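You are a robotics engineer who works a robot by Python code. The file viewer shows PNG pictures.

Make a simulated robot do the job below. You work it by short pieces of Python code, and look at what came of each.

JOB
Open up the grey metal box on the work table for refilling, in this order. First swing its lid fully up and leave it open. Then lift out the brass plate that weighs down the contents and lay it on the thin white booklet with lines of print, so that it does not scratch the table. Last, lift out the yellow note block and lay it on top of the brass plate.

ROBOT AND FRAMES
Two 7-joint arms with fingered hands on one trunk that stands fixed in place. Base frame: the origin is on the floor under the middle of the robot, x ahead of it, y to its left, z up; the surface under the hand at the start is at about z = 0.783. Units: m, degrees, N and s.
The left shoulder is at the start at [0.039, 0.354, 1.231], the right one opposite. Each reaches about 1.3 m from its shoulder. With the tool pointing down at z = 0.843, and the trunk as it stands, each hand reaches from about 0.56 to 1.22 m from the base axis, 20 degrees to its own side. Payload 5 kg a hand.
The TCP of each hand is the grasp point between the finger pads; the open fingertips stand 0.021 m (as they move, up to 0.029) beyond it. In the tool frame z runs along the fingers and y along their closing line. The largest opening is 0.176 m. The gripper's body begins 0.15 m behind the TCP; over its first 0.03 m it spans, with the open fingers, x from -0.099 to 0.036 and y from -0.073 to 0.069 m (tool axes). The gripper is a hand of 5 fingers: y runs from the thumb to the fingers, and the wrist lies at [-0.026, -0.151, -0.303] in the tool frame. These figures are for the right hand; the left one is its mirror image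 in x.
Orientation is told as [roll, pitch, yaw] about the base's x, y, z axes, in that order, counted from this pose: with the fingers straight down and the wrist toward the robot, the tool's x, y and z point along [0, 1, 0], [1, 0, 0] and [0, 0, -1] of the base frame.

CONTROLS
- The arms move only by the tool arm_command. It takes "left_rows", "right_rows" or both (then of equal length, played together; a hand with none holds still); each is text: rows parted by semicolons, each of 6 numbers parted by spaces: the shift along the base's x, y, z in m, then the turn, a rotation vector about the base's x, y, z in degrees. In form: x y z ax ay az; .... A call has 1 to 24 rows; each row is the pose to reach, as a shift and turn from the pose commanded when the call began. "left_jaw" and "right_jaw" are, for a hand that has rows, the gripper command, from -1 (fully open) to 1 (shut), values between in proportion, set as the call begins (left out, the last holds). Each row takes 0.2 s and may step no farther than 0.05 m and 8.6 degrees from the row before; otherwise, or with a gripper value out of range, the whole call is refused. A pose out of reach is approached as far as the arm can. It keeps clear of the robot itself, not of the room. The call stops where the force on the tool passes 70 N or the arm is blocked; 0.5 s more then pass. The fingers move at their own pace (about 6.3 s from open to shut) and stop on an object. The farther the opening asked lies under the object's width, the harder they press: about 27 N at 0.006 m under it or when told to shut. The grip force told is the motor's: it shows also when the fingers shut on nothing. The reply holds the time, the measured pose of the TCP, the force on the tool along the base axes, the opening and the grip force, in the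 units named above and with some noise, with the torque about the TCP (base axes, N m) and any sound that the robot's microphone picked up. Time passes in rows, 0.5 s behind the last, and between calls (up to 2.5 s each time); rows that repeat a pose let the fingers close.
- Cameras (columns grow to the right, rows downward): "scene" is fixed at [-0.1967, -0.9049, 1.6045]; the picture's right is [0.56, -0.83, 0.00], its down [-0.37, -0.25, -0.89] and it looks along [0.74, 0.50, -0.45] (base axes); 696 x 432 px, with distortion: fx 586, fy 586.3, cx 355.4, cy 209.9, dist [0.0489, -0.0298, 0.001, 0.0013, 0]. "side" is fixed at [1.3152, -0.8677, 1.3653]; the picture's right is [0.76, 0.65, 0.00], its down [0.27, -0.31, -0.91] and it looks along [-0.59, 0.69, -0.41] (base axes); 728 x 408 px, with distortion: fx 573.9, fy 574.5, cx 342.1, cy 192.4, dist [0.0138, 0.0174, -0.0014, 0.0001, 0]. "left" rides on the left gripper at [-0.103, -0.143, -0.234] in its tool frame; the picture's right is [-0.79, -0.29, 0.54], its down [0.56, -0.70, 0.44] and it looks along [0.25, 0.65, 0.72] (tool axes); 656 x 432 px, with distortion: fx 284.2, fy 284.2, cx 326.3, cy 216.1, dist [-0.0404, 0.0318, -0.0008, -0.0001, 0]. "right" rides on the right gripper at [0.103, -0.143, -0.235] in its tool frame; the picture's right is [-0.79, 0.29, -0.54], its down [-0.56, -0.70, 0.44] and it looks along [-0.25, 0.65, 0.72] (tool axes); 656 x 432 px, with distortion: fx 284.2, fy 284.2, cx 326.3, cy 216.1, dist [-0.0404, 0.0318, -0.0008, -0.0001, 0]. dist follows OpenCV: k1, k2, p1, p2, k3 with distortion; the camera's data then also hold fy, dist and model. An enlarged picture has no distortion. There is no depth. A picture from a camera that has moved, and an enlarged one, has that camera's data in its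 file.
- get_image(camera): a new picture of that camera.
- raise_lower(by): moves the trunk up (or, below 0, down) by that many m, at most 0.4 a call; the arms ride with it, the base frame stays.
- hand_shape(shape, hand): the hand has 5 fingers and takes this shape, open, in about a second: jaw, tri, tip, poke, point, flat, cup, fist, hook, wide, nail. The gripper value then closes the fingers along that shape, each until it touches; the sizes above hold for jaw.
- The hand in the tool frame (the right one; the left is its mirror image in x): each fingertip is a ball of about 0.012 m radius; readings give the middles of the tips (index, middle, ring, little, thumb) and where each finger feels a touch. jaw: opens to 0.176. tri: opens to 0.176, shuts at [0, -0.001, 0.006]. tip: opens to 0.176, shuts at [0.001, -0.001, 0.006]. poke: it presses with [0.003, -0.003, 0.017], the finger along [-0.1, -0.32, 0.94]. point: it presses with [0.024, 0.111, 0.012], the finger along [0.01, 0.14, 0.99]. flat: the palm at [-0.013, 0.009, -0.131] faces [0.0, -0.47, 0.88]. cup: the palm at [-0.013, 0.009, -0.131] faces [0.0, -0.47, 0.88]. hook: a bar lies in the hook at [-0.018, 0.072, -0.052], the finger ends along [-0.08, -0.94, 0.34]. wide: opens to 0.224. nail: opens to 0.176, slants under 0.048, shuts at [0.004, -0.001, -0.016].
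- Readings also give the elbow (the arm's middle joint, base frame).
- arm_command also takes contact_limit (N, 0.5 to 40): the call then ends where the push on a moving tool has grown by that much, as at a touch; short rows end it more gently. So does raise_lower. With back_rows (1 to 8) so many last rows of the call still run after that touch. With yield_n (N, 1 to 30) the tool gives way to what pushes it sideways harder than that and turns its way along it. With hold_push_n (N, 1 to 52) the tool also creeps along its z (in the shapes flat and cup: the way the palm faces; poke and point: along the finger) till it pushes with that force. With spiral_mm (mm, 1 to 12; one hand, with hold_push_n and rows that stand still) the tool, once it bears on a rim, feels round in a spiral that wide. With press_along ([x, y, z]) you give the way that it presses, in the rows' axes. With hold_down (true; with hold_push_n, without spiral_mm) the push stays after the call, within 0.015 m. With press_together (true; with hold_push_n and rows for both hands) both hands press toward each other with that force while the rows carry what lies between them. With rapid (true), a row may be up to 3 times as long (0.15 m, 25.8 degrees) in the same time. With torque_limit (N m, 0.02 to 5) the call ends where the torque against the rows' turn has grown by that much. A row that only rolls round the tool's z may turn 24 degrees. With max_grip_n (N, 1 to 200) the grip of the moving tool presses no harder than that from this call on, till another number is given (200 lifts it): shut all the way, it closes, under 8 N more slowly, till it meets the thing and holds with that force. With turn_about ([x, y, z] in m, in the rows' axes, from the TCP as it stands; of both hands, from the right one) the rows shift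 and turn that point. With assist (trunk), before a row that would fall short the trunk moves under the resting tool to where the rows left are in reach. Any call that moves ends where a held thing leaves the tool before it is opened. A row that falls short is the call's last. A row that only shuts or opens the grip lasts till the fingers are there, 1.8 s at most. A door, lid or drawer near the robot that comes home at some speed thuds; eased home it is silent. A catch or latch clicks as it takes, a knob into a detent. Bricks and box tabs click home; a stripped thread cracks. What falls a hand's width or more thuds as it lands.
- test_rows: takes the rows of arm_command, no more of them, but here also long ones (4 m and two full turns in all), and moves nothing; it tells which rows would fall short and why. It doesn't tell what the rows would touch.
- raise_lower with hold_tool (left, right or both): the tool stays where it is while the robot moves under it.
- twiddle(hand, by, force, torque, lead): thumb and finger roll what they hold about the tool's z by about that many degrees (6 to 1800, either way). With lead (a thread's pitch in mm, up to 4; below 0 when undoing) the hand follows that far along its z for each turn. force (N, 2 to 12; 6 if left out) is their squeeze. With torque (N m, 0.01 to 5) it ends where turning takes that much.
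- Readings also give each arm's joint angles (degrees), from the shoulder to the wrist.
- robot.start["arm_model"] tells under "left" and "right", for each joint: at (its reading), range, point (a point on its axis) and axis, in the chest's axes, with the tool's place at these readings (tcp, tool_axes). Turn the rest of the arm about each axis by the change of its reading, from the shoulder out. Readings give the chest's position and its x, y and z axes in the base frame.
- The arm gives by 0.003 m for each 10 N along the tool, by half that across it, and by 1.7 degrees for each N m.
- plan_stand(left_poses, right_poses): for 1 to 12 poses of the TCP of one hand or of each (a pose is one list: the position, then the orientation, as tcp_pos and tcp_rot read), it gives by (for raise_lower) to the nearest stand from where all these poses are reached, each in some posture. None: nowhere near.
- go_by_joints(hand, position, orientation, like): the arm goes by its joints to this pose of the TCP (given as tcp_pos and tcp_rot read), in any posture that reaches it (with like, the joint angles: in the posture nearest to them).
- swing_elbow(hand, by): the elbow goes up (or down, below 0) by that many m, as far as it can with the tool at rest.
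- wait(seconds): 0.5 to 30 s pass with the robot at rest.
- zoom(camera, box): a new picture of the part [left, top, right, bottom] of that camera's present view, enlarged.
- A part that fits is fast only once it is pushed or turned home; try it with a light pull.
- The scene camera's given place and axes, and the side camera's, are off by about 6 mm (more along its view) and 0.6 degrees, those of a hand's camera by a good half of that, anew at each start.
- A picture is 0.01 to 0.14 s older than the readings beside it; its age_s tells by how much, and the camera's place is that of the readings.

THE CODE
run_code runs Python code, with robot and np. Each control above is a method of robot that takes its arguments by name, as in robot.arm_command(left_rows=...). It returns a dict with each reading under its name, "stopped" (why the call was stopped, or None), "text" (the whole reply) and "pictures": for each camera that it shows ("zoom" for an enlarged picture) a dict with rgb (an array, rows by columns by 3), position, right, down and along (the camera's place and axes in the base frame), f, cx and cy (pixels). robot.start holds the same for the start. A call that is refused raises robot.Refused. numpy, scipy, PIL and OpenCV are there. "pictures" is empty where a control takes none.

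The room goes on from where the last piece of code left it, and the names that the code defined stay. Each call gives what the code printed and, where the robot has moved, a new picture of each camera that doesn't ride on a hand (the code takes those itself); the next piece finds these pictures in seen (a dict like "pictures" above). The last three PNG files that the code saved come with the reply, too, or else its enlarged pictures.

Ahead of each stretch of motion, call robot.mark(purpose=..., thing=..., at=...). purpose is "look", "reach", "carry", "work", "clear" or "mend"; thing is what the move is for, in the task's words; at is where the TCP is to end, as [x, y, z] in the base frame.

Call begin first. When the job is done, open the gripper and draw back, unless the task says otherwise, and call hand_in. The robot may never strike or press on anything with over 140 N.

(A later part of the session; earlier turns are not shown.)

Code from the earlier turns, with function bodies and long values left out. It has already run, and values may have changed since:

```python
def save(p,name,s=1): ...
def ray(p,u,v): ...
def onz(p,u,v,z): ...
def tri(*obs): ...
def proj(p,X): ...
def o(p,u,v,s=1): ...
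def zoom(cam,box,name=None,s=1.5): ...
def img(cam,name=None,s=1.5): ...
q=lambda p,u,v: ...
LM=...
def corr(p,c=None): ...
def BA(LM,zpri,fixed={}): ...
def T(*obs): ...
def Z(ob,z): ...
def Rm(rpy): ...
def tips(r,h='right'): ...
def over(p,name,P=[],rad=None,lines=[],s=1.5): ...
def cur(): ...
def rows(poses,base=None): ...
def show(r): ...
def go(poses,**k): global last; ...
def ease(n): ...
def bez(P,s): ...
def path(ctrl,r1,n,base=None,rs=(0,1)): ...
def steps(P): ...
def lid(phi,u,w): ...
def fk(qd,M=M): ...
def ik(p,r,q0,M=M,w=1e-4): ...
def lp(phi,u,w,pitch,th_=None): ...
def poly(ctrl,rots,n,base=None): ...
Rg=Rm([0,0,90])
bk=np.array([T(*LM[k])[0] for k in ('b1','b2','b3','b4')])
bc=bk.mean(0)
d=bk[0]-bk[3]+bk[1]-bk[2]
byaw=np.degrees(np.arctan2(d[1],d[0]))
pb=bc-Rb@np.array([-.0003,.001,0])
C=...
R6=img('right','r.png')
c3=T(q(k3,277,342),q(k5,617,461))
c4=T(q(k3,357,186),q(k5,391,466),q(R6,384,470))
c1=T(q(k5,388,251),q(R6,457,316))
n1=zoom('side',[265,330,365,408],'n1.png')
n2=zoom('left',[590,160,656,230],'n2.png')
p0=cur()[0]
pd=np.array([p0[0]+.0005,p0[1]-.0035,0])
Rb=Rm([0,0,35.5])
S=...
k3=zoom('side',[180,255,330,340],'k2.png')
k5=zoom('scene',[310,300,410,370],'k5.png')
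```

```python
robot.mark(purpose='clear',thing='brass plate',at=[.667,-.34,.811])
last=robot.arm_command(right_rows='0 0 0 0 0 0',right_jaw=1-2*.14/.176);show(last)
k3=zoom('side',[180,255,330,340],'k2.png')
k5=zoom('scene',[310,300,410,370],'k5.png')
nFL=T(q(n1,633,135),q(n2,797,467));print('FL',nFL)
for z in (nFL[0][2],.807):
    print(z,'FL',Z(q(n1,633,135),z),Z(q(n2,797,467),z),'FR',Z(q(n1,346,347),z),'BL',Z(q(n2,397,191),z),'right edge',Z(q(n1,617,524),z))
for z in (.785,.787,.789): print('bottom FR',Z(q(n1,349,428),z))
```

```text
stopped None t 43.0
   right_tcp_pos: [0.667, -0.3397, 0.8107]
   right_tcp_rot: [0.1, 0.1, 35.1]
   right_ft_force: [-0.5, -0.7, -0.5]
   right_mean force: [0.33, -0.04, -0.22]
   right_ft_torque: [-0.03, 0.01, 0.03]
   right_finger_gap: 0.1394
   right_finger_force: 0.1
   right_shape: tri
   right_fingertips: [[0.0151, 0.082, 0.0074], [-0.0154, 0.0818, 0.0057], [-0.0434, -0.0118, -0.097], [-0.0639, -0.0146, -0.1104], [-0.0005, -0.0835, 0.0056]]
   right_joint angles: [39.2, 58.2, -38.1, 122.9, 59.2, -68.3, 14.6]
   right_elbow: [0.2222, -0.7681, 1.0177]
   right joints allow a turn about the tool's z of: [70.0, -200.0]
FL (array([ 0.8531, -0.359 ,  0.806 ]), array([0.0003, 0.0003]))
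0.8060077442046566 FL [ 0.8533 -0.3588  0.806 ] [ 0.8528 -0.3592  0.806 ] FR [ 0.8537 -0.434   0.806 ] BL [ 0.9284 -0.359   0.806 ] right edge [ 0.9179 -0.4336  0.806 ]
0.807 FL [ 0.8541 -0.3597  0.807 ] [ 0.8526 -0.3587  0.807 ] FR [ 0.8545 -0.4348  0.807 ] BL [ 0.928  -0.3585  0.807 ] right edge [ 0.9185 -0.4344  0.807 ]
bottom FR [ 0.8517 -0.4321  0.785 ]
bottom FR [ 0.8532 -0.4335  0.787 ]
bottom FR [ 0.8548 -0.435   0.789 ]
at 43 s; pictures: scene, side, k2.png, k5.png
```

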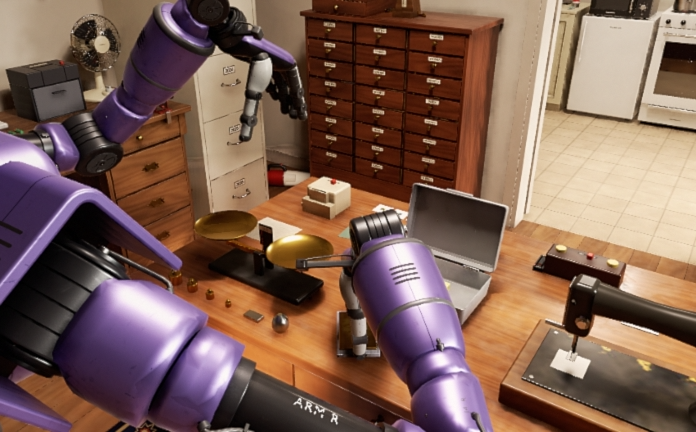

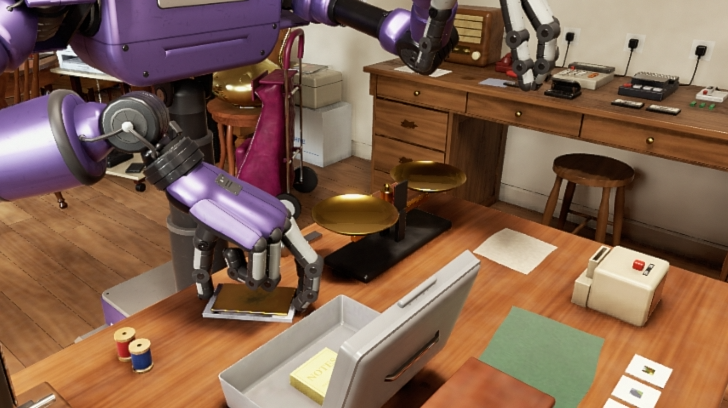

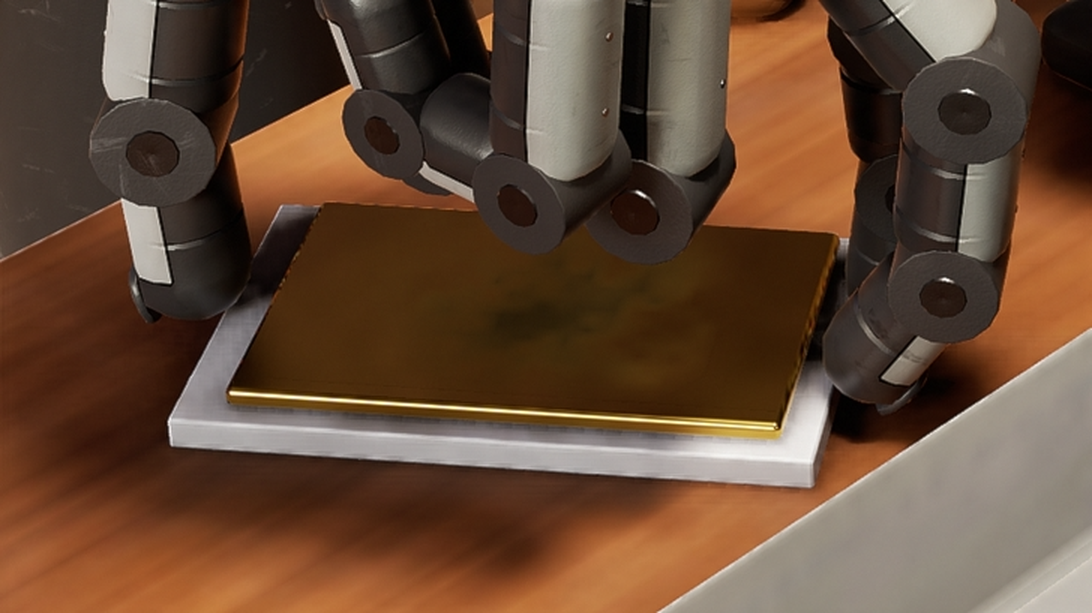

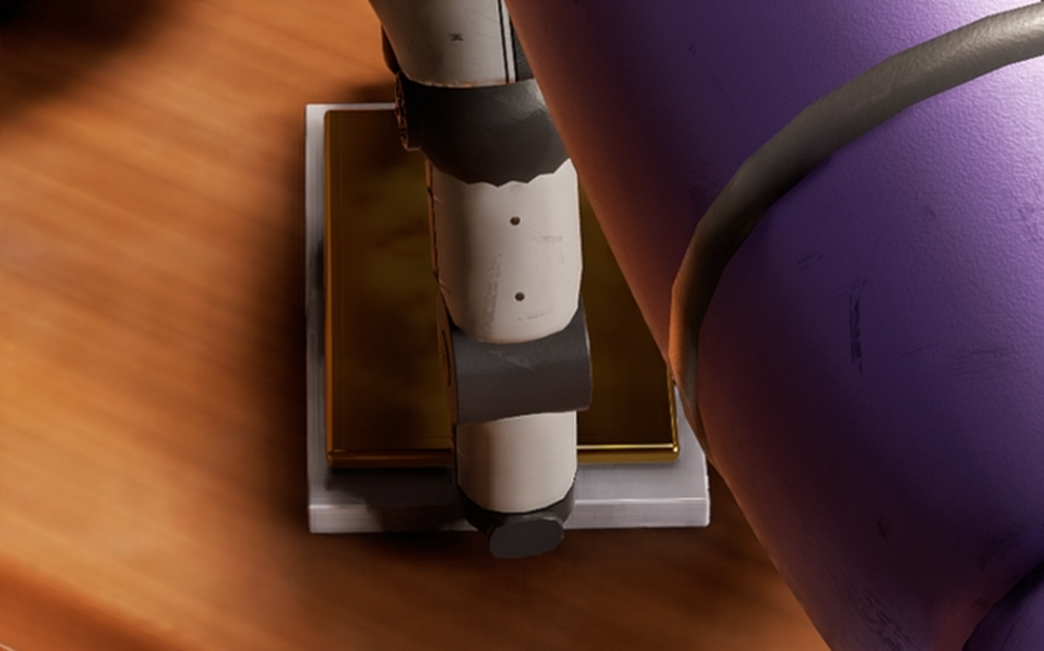

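```python
pn=np.array([.891,-.3965,.8105])
robot.mark(purpose='reach',thing='yellow note block',at=list(map(float,pn)))
p0=cur()[0]
C=poly([p0+[0,0,.06],p0+[.02,-.005,.12],[.88,-.395,.94],[.891,-.3965,.90],[.891,-.3965,.86],[.891,-.3965,.826]],[[0,0,35.1],[0,0,42],[0,0,88],[0,0,90],[0,0,90],[0,0,90]],20)[1:]
print(steps(C));print(np.array([c[0] for c in C]))
go(C,right_jaw=1-2*.09/.176)
if last['stopped'] is None:
    go([(np.r_[pn[:2],z],Rg) for z in (.821,.817,.814,.812,.8105)],contact_limit=2.5)
    print(tips(last))
k3=zoom('side',[240,310,380,408],'k2.png')
k4=zoom('left',[570,150,656,240],'k4.png')
```

```text
(np.float64(0.03092143553403816), np.float64(7.23402187793008))
[[ 0.6673 -0.3398  0.8203]
 [ 0.6686 -0.3401  0.8321]
 [ 0.6732 -0.3413  0.848 ]
 [ 0.6844 -0.3442  0.8666]
 [ 0.7036 -0.3491  0.8841]
 [ 0.7287 -0.3556  0.8975]
 [ 0.7574 -0.3629  0.9065]
 [ 0.787  -0.3705  0.9108]
 [ 0.8153 -0.3777  0.9106]
 [ 0.84   -0.3839  0.9064]
 [ 0.8599 -0.3889  0.8987]
 [ 0.8744 -0.3925  0.8881]
 [ 0.8837 -0.3948  0.8754]
 [ 0.8886 -0.396   0.8615]
 [ 0.8905 -0.3964  0.8486]
 [ 0.8909 -0.3965  0.8385]
 [ 0.891  -0.3965  0.8315]
 [ 0.891  -0.3965  0.8274]
 [ 0.891  -0.3965  0.826 ]]
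stopped None t 47.1
   right_tcp_pos: [0.8905, -0.3971, 0.8233]
   right_tcp_rot: [-0.1, -0.2, 89.8]
   right_ft_force: [-0.3, -0.1, 1.0]
   right_ft_torque: [0.03, 0.02, -0.01]
   right_finger_gap: 0.0897
   right_finger_force: 0.0
   right_shape: tri
   right_fingertips: [[0.0149, 0.0565, 0.0066], [-0.015, 0.0574, 0.0067], [-0.0434, -0.0118, -0.097], [-0.0636, -0.014, -0.1079], [0.0, -0.0583, 0.0044]]
   right_joint angles: [68.7, 31.7, -42.5, 54.5, 89.0, -92.8, -75.9]
   right_elbow: [0.4468, -0.5958, 1.0652]
   right joints allow a turn about the tool's z of: [230.0, -20.0]
stopped None t 48.5
   right_tcp_pos: [0.8909, -0.3966, 0.8111]
   right_tcp_rot: [-0.1, -0.2, 90.4]
   right_ft_force: [-0.3, 0.3, 0.2]
   right_ft_torque: [0.01, 0.01, -0.01]
   right_finger_gap: 0.0897
   right_finger_force: 0.0
   right_shape: tri
   right_fingertips: [[0.0149, 0.0565, 0.0066], [-0.015, 0.0574, 0.0067], [-0.0434, -0.0118, -0.097], [-0.0636, -0.014, -0.1079], [0.0, -0.0583, 0.0044]]
   right_joint angles: [68.4, 31.2, -42.6, 53.4, 88.7, -92.7, -77.2]
   right_elbow: [0.4436, -0.5921, 1.0644]
   right joints allow a turn about the tool's z of: [230.0, -20.0]
[[ 0.8756 -0.3402  0.8047]
 [ 0.9055 -0.3391  0.8046]
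 [ 0.9342 -0.4084  0.9081]
 [ 0.9544 -0.4105  0.9191]
 [ 0.8913 -0.4549  0.8065]]
at 48 s; pictures: scene, side, k2.png, k4.png
```

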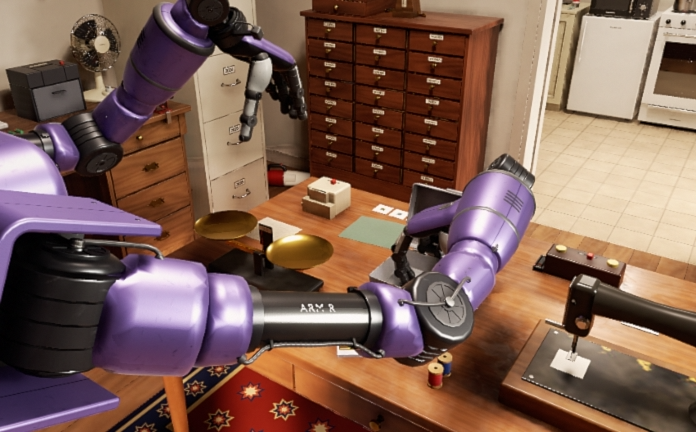

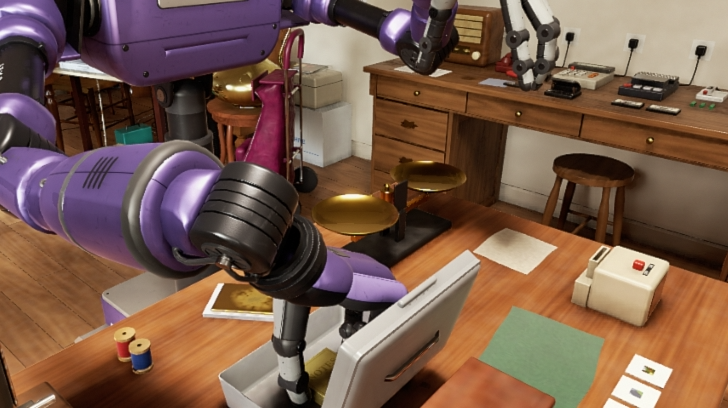

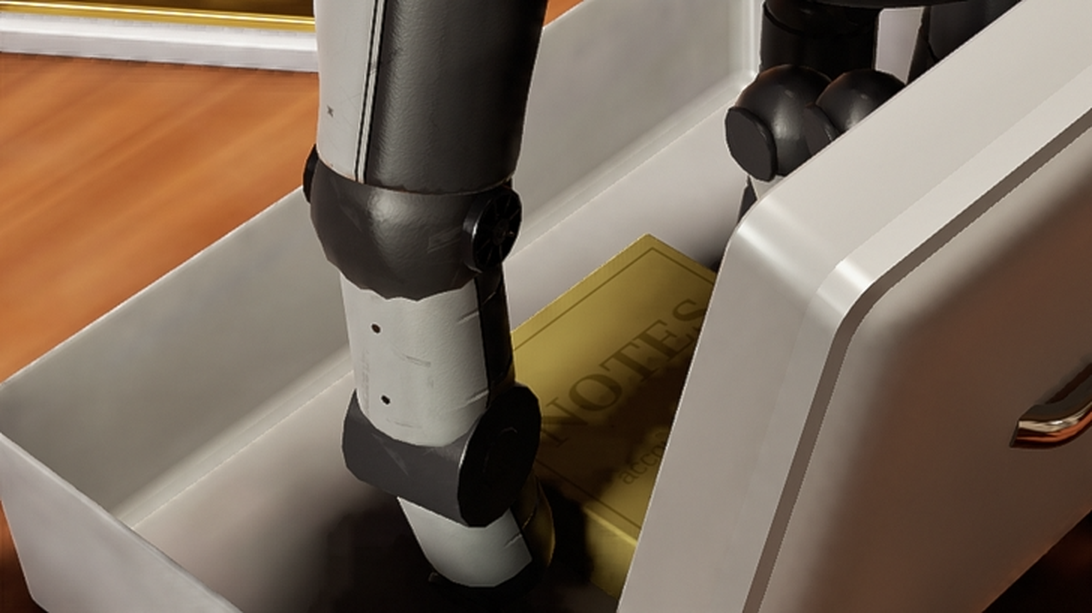

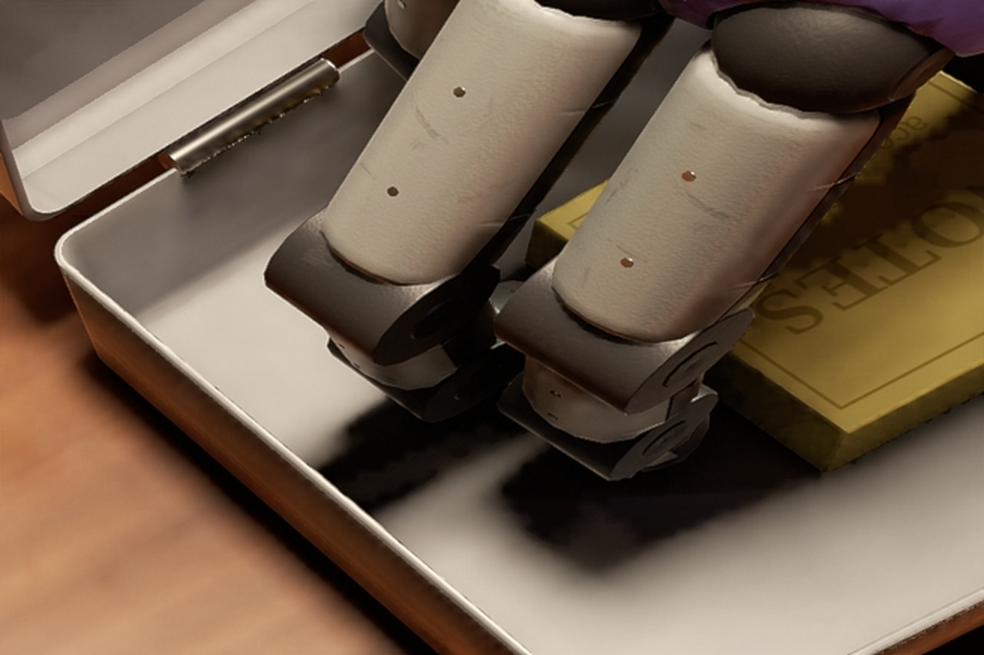

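```python
last=robot.arm_command(right_rows='0 0 -0.0015 0 0 0; 0 0 -0.0015 0 0 0; 0 0 -0.0015 0 0 0; 0 0 -0.0015 0 0 0',right_jaw=1,max_grip_n=10);show(last)
print(tips(last))
k3=zoom('side',[240,310,380,408],'k2.png')
k4=zoom('left',[570,150,656,240],'k4.png')
```

```text
stopped None t 49.7
   right_tcp_pos: [0.8923, -0.3961, 0.8101]
   right_tcp_rot: [-0.2, -0.2, 90.4]
   right_ft_force: [-0.1, -0.1, 0.4]
   right_mean force: [0.09, 0.09, -0.44]
   right_ft_torque: [0.02, -0.01, -0.04]
   right_finger_gap: 0.0719
   right_finger_force: 10.3
   right_shape: tri
   right_fingertips: [[0.0148, 0.0469, 0.0069], [-0.0149, 0.0483, 0.0072], [-0.0428, -0.0117, -0.0999], [-0.0645, -0.014, -0.1115], [0.0001, -0.0509, 0.0047]]
   right_touch: [[0.0152, 0.0366, 0.007], [-0.0148, 0.037, 0.0063], -, -, [-0.0006, -0.0391, 0.0047]]
   right_joint angles: [68.8, 31.8, -44.3, 53.4, 90.1, -91.8, -77.2]
   right_elbow: [0.4463, -0.5953, 1.0662]
   right joints allow a turn about the tool's z of: [230.0, -20.0]
[[ 0.8772 -0.3493  0.8033]
 [ 0.9069 -0.3477  0.8031]
 [ 0.9348 -0.4079  0.9101]
 [ 0.9565 -0.41    0.9218]
 [ 0.8926 -0.447   0.8052]]
at 50 s; pictures: scene, side, k2.png, k4.png
```

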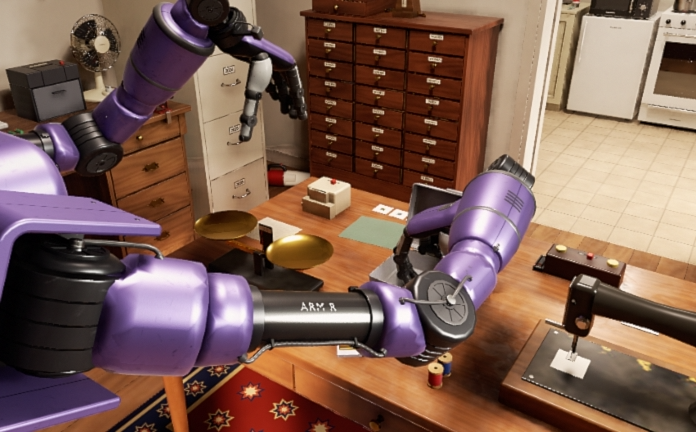

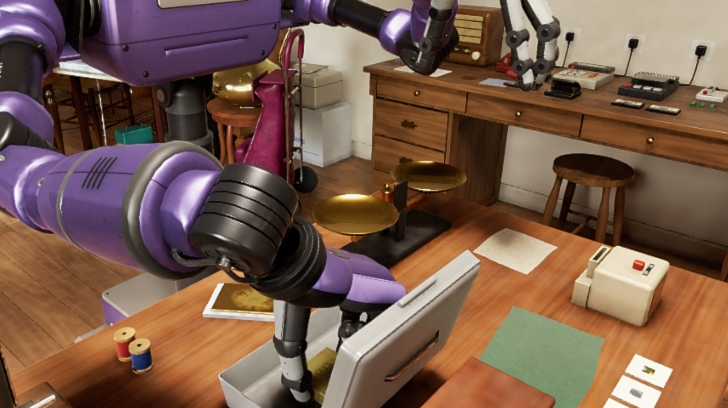

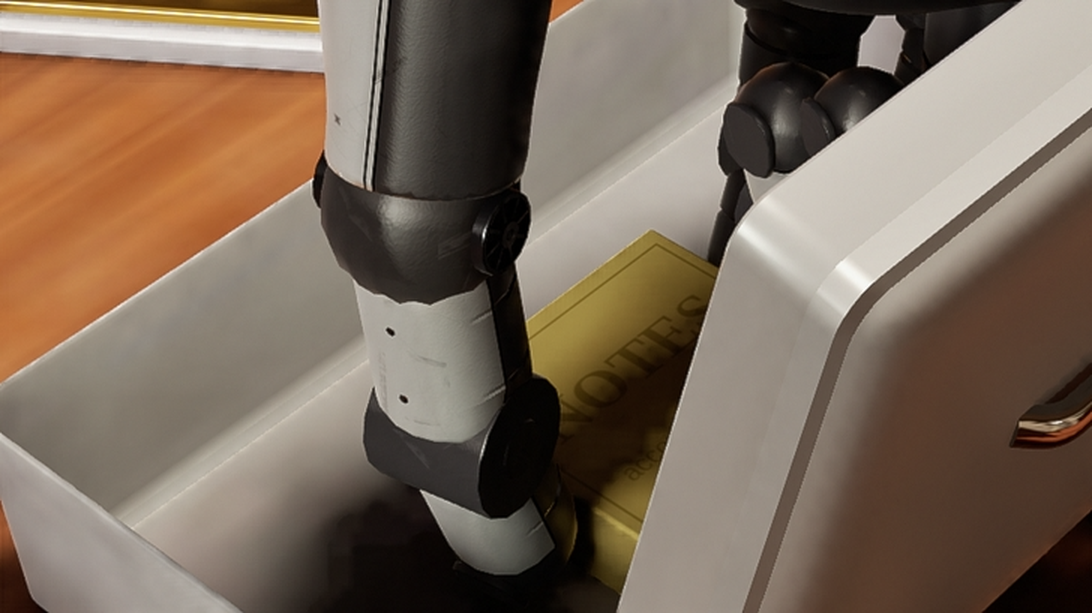

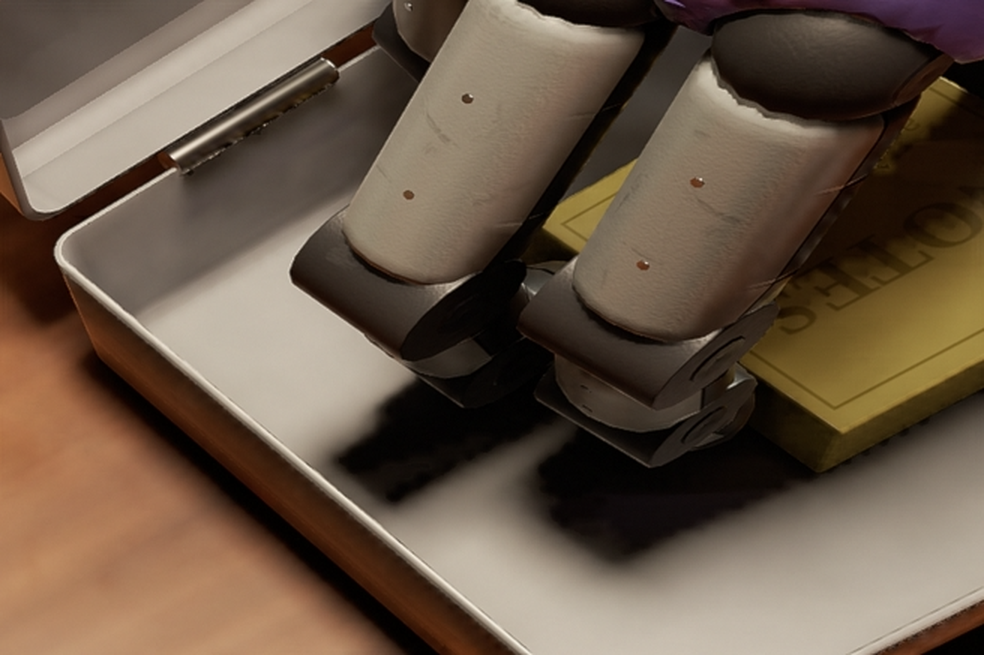

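```python
pc=(Z(q(k5,324,110),.7945)+Z(q(k5,679,448),.7945))/2;print(pc)
Rb=Rm([0,0,35.9]);pb=pc-Rb@np.array([.0008,-.001,0])
robot.mark(purpose='carry',thing='yellow note block',at=[float(pb[0]),float(pb[1]),.817])
p0=cur()[0]
C=poly([p0+[0,0,.045],p0+[0,0,.10],p0+[-.01,0,.13],[.70,-.345,.935],[pb[0],pb[1],.875],[pb[0],pb[1],.834]],[[0,0,90.2],[0,0,90.2],[0,0,88],[0,0,42],[0,0,35.9],[0,0,35.9]],22)
print(steps(C))
go(C)
k3=zoom('side',[180,245,330,335],'k2.png')
R6=zoom('right',[220,190,400,390],'r.png')
k6=zoom('scene',[310,290,410,370],'k5.png')
```

```text
[ 0.6666 -0.3352  0.7945]
(np.float64(0.02811632016648522), np.float64(6.4846055600270605))
stopped None t 54.5
   right_tcp_pos: [0.667, -0.3359, 0.8345]
   right_tcp_rot: [0.3, 0.7, 35.8]
   right_ft_force: [-0.5, 1.6, -1.6]
   right_ft_torque: [-0.1, -0.08, -0.04]
   right_finger_gap: 0.0702
   right_finger_force: 10.2
   right_shape: tri
   right_fingertips: [[0.0159, 0.0475, 0.0073], [-0.0151, 0.0471, 0.0069], [-0.0438, -0.0072, -0.1137], [-0.066, -0.0098, -0.1237], [0.0001, -0.0509, 0.0047]]
   right_touch: [[0.0153, 0.0373, 0.0067], [-0.0152, 0.0367, 0.0068], -, -, [0.0001, -0.0387, 0.0047]]
   right_joint angles: [42.4, 58.0, -38.3, 123.3, 61.5, -70.9, 14.8]
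   right_elbow: [0.238, -0.7662, 1.0241]
   right joints allow a turn about the tool's z of: [140.0, -190.0]
at 54 s; pictures: scene, side, k2.png, r.png, k5.png
```

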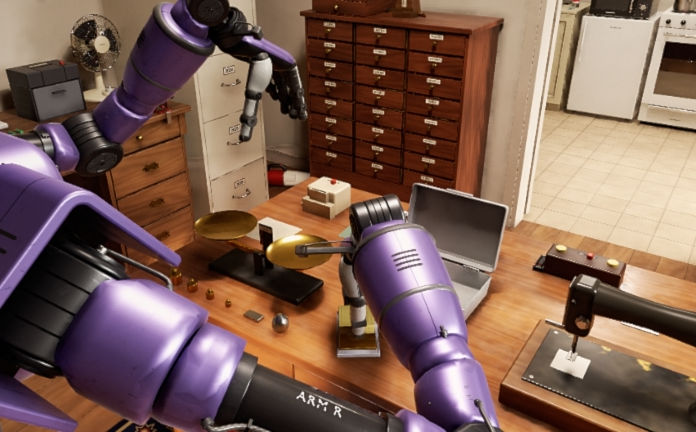

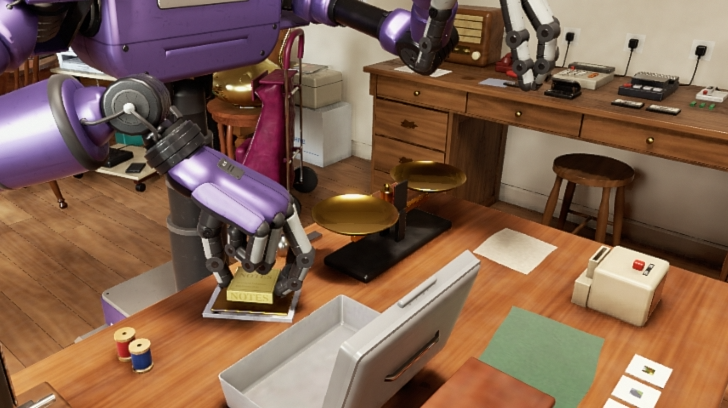

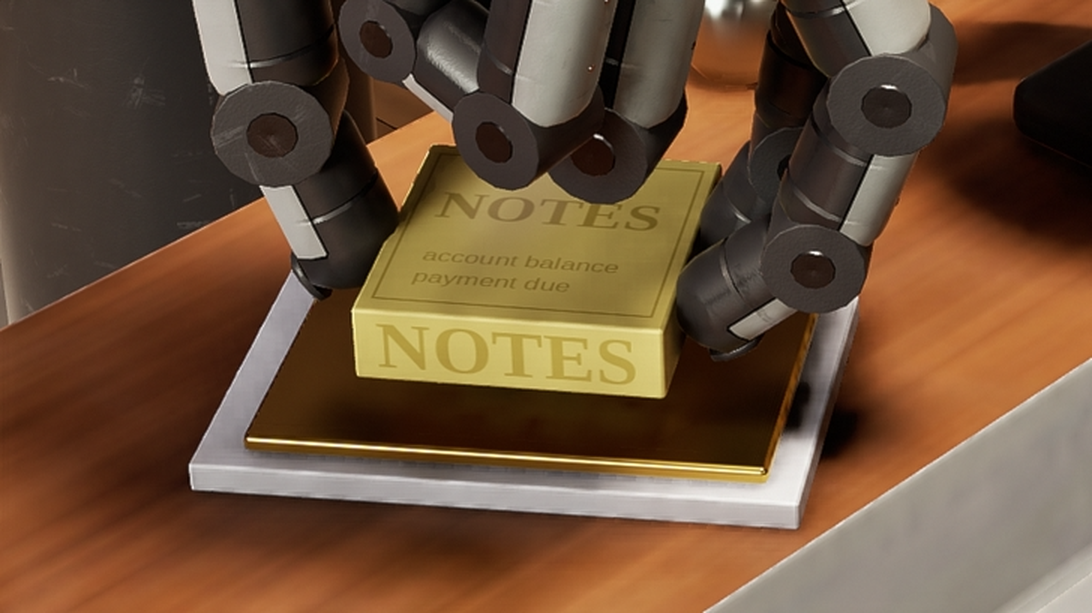

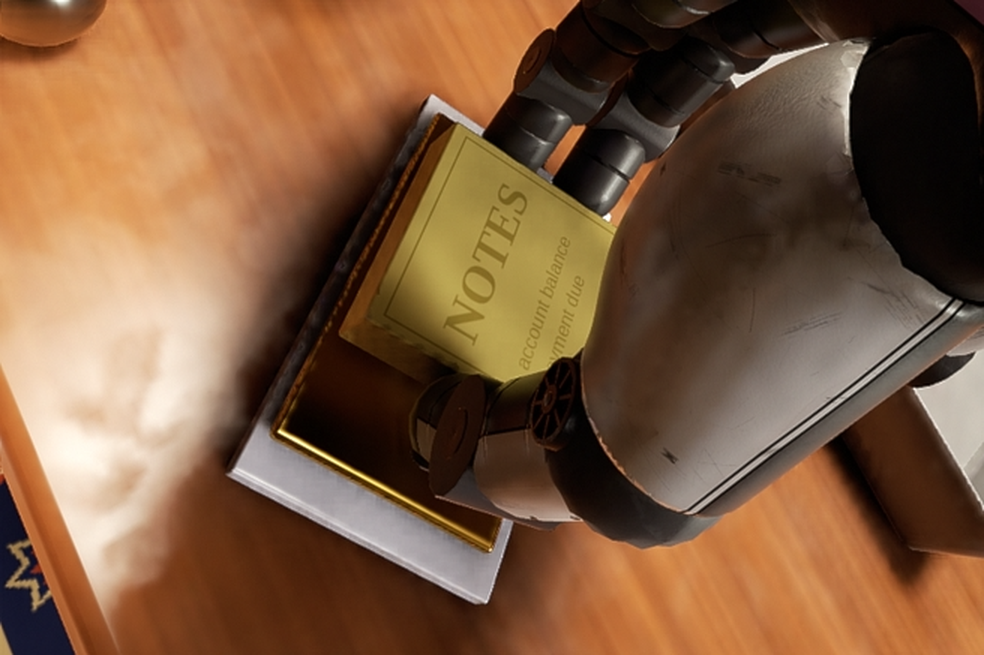

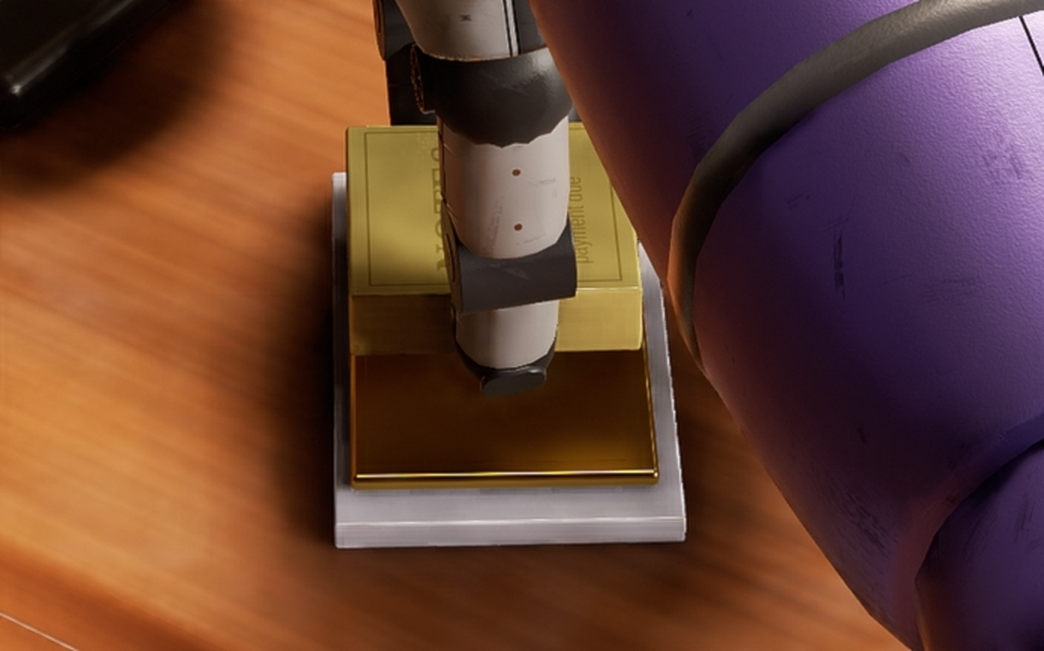

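```python
a=T(q(k3,722,164),q(k6,346,127));b=T(q(k3,352,307),q(k6,642,288));print(a,b)
off=pc-(a[0]+b[0])/2;off[2]=0;print(off);off=np.clip(off,-.004,.004)
p0=cur()[0];Rb=Rm([0,0,35.6])
S=[(np.r_[p0[:2]+off[:2]*min(1,(i+1)/3),z],Rb) for i,z in enumerate([.830,.826,.822,.8195,.818,.8165,.815,.8135])]
go(S,contact_limit=2.5)
k3=zoom('side',[180,245,330,335],'k2.png')
k6=zoom('scene',[310,290,410,370],'k5.png')
```

```text
(array([ 0.6754, -0.2798,  0.8297]), array([0., 0.])) (array([ 0.6585, -0.3851,  0.8316]), array([0.0002, 0.0002]))
[-0.0004 -0.0027  0.    ]
stopped stopped in row 7 (right hand): the force on the tool changed by as much as was asked; the commanded pose now lies on the row's line, as far along as the tool got t 56.3
   right_tcp_pos: [0.6654, -0.3381, 0.817]
   right_tcp_rot: [-0.1, -0.6, 35.4]
   right_ft_force: [-0.7, 0.2, 1.1]
   right_ft_torque: [-0.04, -0.04, 0.01]
   right_finger_gap: 0.0712
   right_finger_force: 10.2
   right_shape: tri
   right_fingertips: [[0.0159, 0.0475, 0.0073], [-0.0151, 0.0471, 0.0069], [-0.0438, -0.0072, -0.1137], [-0.066, -0.0098, -0.1237], [0.0011, -0.0506, 0.0048]]
   right_touch: [[0.0155, 0.0363, 0.0069], [-0.0153, 0.036, 0.0074], -, -, [0.001, -0.0392, 0.0047]]
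   right_joint angles: [40.4, 59.2, -38.9, 123.6, 59.8, -67.4, 15.3]
   right_elbow: [0.2224, -0.772, 1.0248]
   right joints allow a turn about the tool's z of: [70.0, -200.0]
   stopped in row 7 (right hand): the force on the tool changed by as much as was asked; the commanded pose now lies on the row's line, as far along as the tool got
at 56 s; pictures: scene, side, k2.png, k5.png
```

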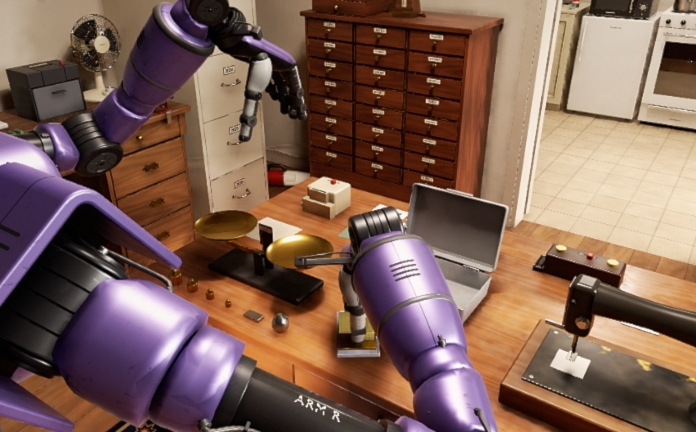

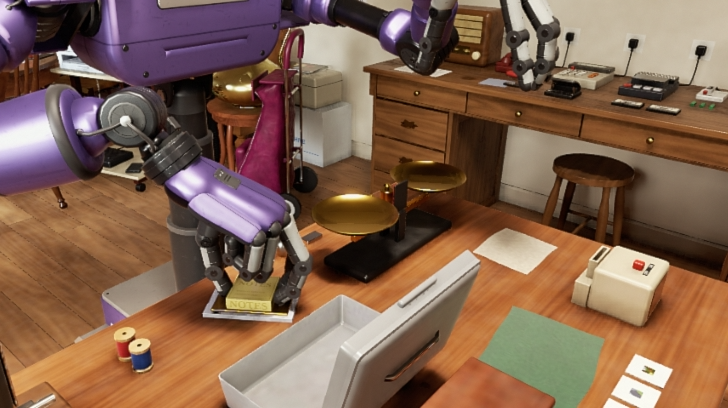

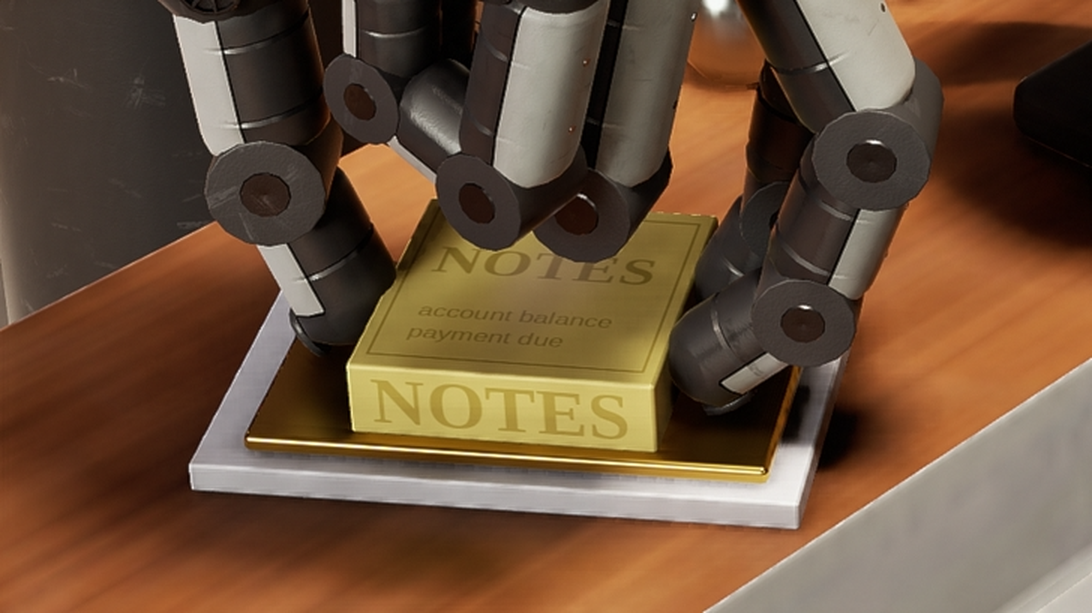

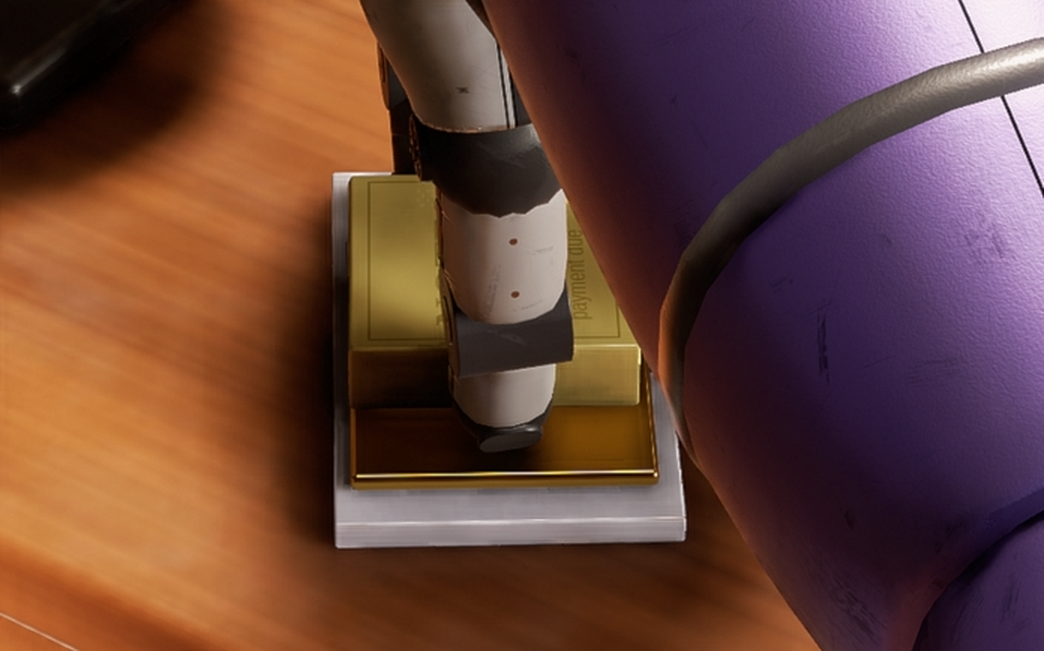

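```python
robot.mark(purpose='clear',thing='yellow note block',at=[.66,-.42,1.03])
last=robot.arm_command(right_rows='0 0 0 0 0 0',right_jaw=1-2*.088/.176);show(last)
p0,r0=cur()
go(path([p0+[0,0,.08],p0+[0,-.02,.16],[.66,-.42,1.03]],r0,14),right_jaw=-1)
f1=zoom('side',[180,245,330,335],'k2.png')
f2=img('right','r.png')
f3=zoom('left',[480,30,656,280],'k4.png')
```

```text
stopped None t 57.8
   right_tcp_pos: [0.6656, -0.3386, 0.817]
   right_tcp_rot: [0.0, -0.5, 35.4]
   right_ft_force: [0.1, 0.0, 0.4]
   right_mean force: [-0.02, -0.01, 0.4]
   right_ft_torque: [0.01, 0.0, 0.02]
   right_finger_gap: 0.0873
   right_finger_force: 0.0
   right_shape: tri
   right_fingertips: [[0.0154, 0.0553, 0.007], [-0.0152, 0.0567, 0.0068], [-0.0432, -0.0116, -0.0997], [-0.064, -0.0136, -0.1099], [0.0007, -0.0577, 0.0043]]
   right_joint angles: [40.4, 59.2, -38.9, 123.6, 59.9, -67.4, 15.3]
   right_elbow: [0.2224, -0.772, 1.0248]
   right joints allow a turn about the tool's z of: [70.0, -200.0]
stopped None t 61.0
   right_tcp_pos: [0.6595, -0.4198, 1.0316]
   right_tcp_rot: [-0.3, -0.5, 35.5]
   right_ft_force: [0.2, -0.8, 0.1]
   right_ft_torque: [0.04, -0.02, 0.0]
   right_finger_gap: 0.1737
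   right_finger_force: 0.0
   right_shape: tri
   right_fingertips: [[0.0153, 0.0997, 0.0059], [-0.0147, 0.1002, 0.0066], [-0.0431, -0.0116, -0.0965], [-0.0637, -0.014, -0.1077], [-0.0007, -0.1009, 0.0039]]
   right_joint angles: [55.2, 65.6, -28.2, 121.8, 81.5, -81.8, 10.4]
   right_elbow: [0.2332, -0.8024, 1.1157]
   right joints allow a turn about the tool's z of: [170.0, -180.0]
at 61 s; pictures: scene, side, k2.png, r.png, k4.png
```

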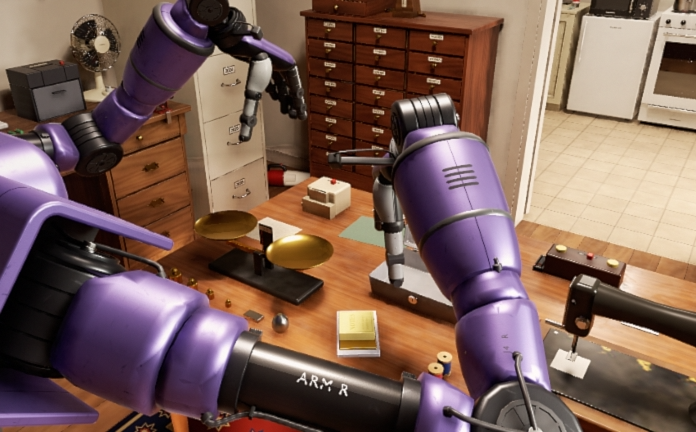

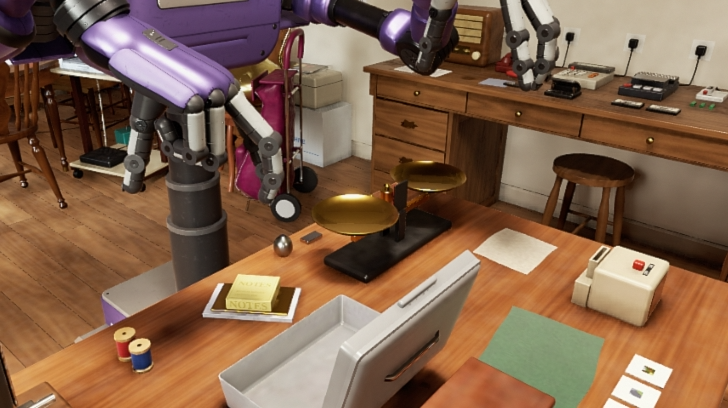

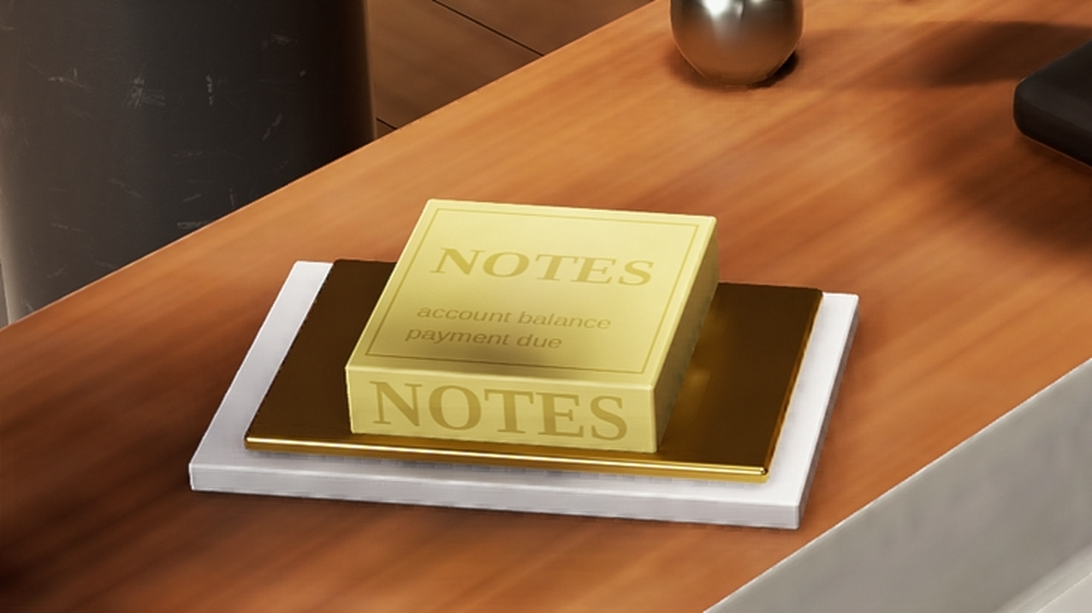

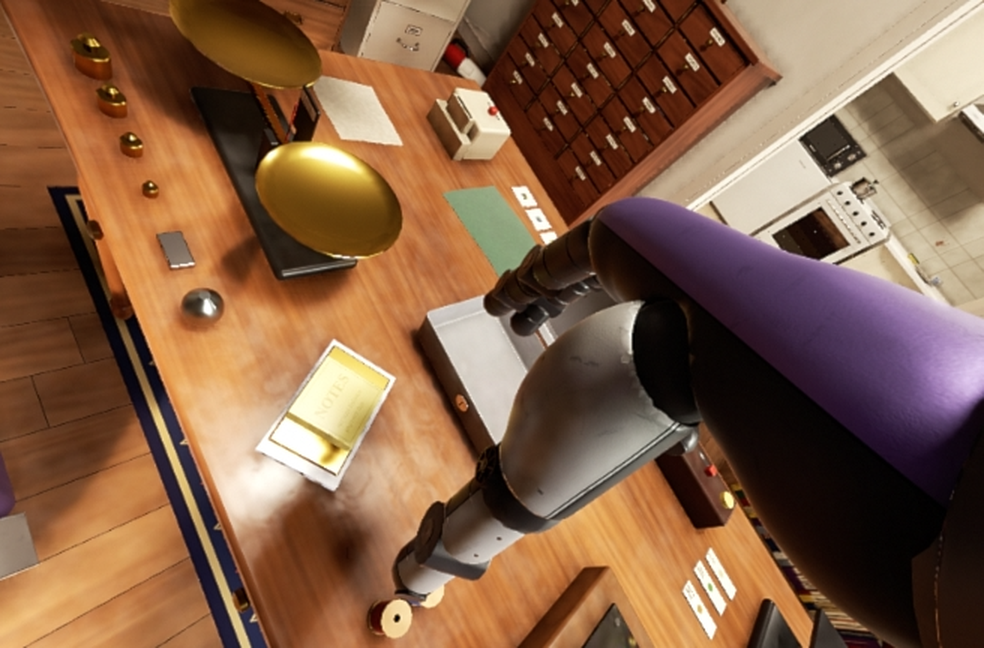

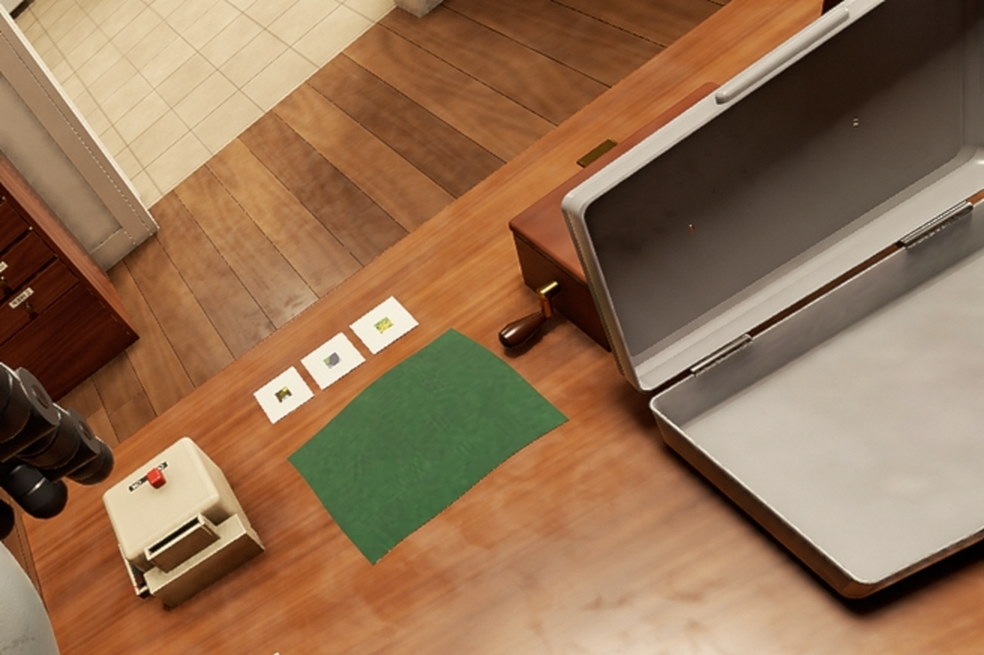

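Request:
hand_in()

```text
Handed in.
```

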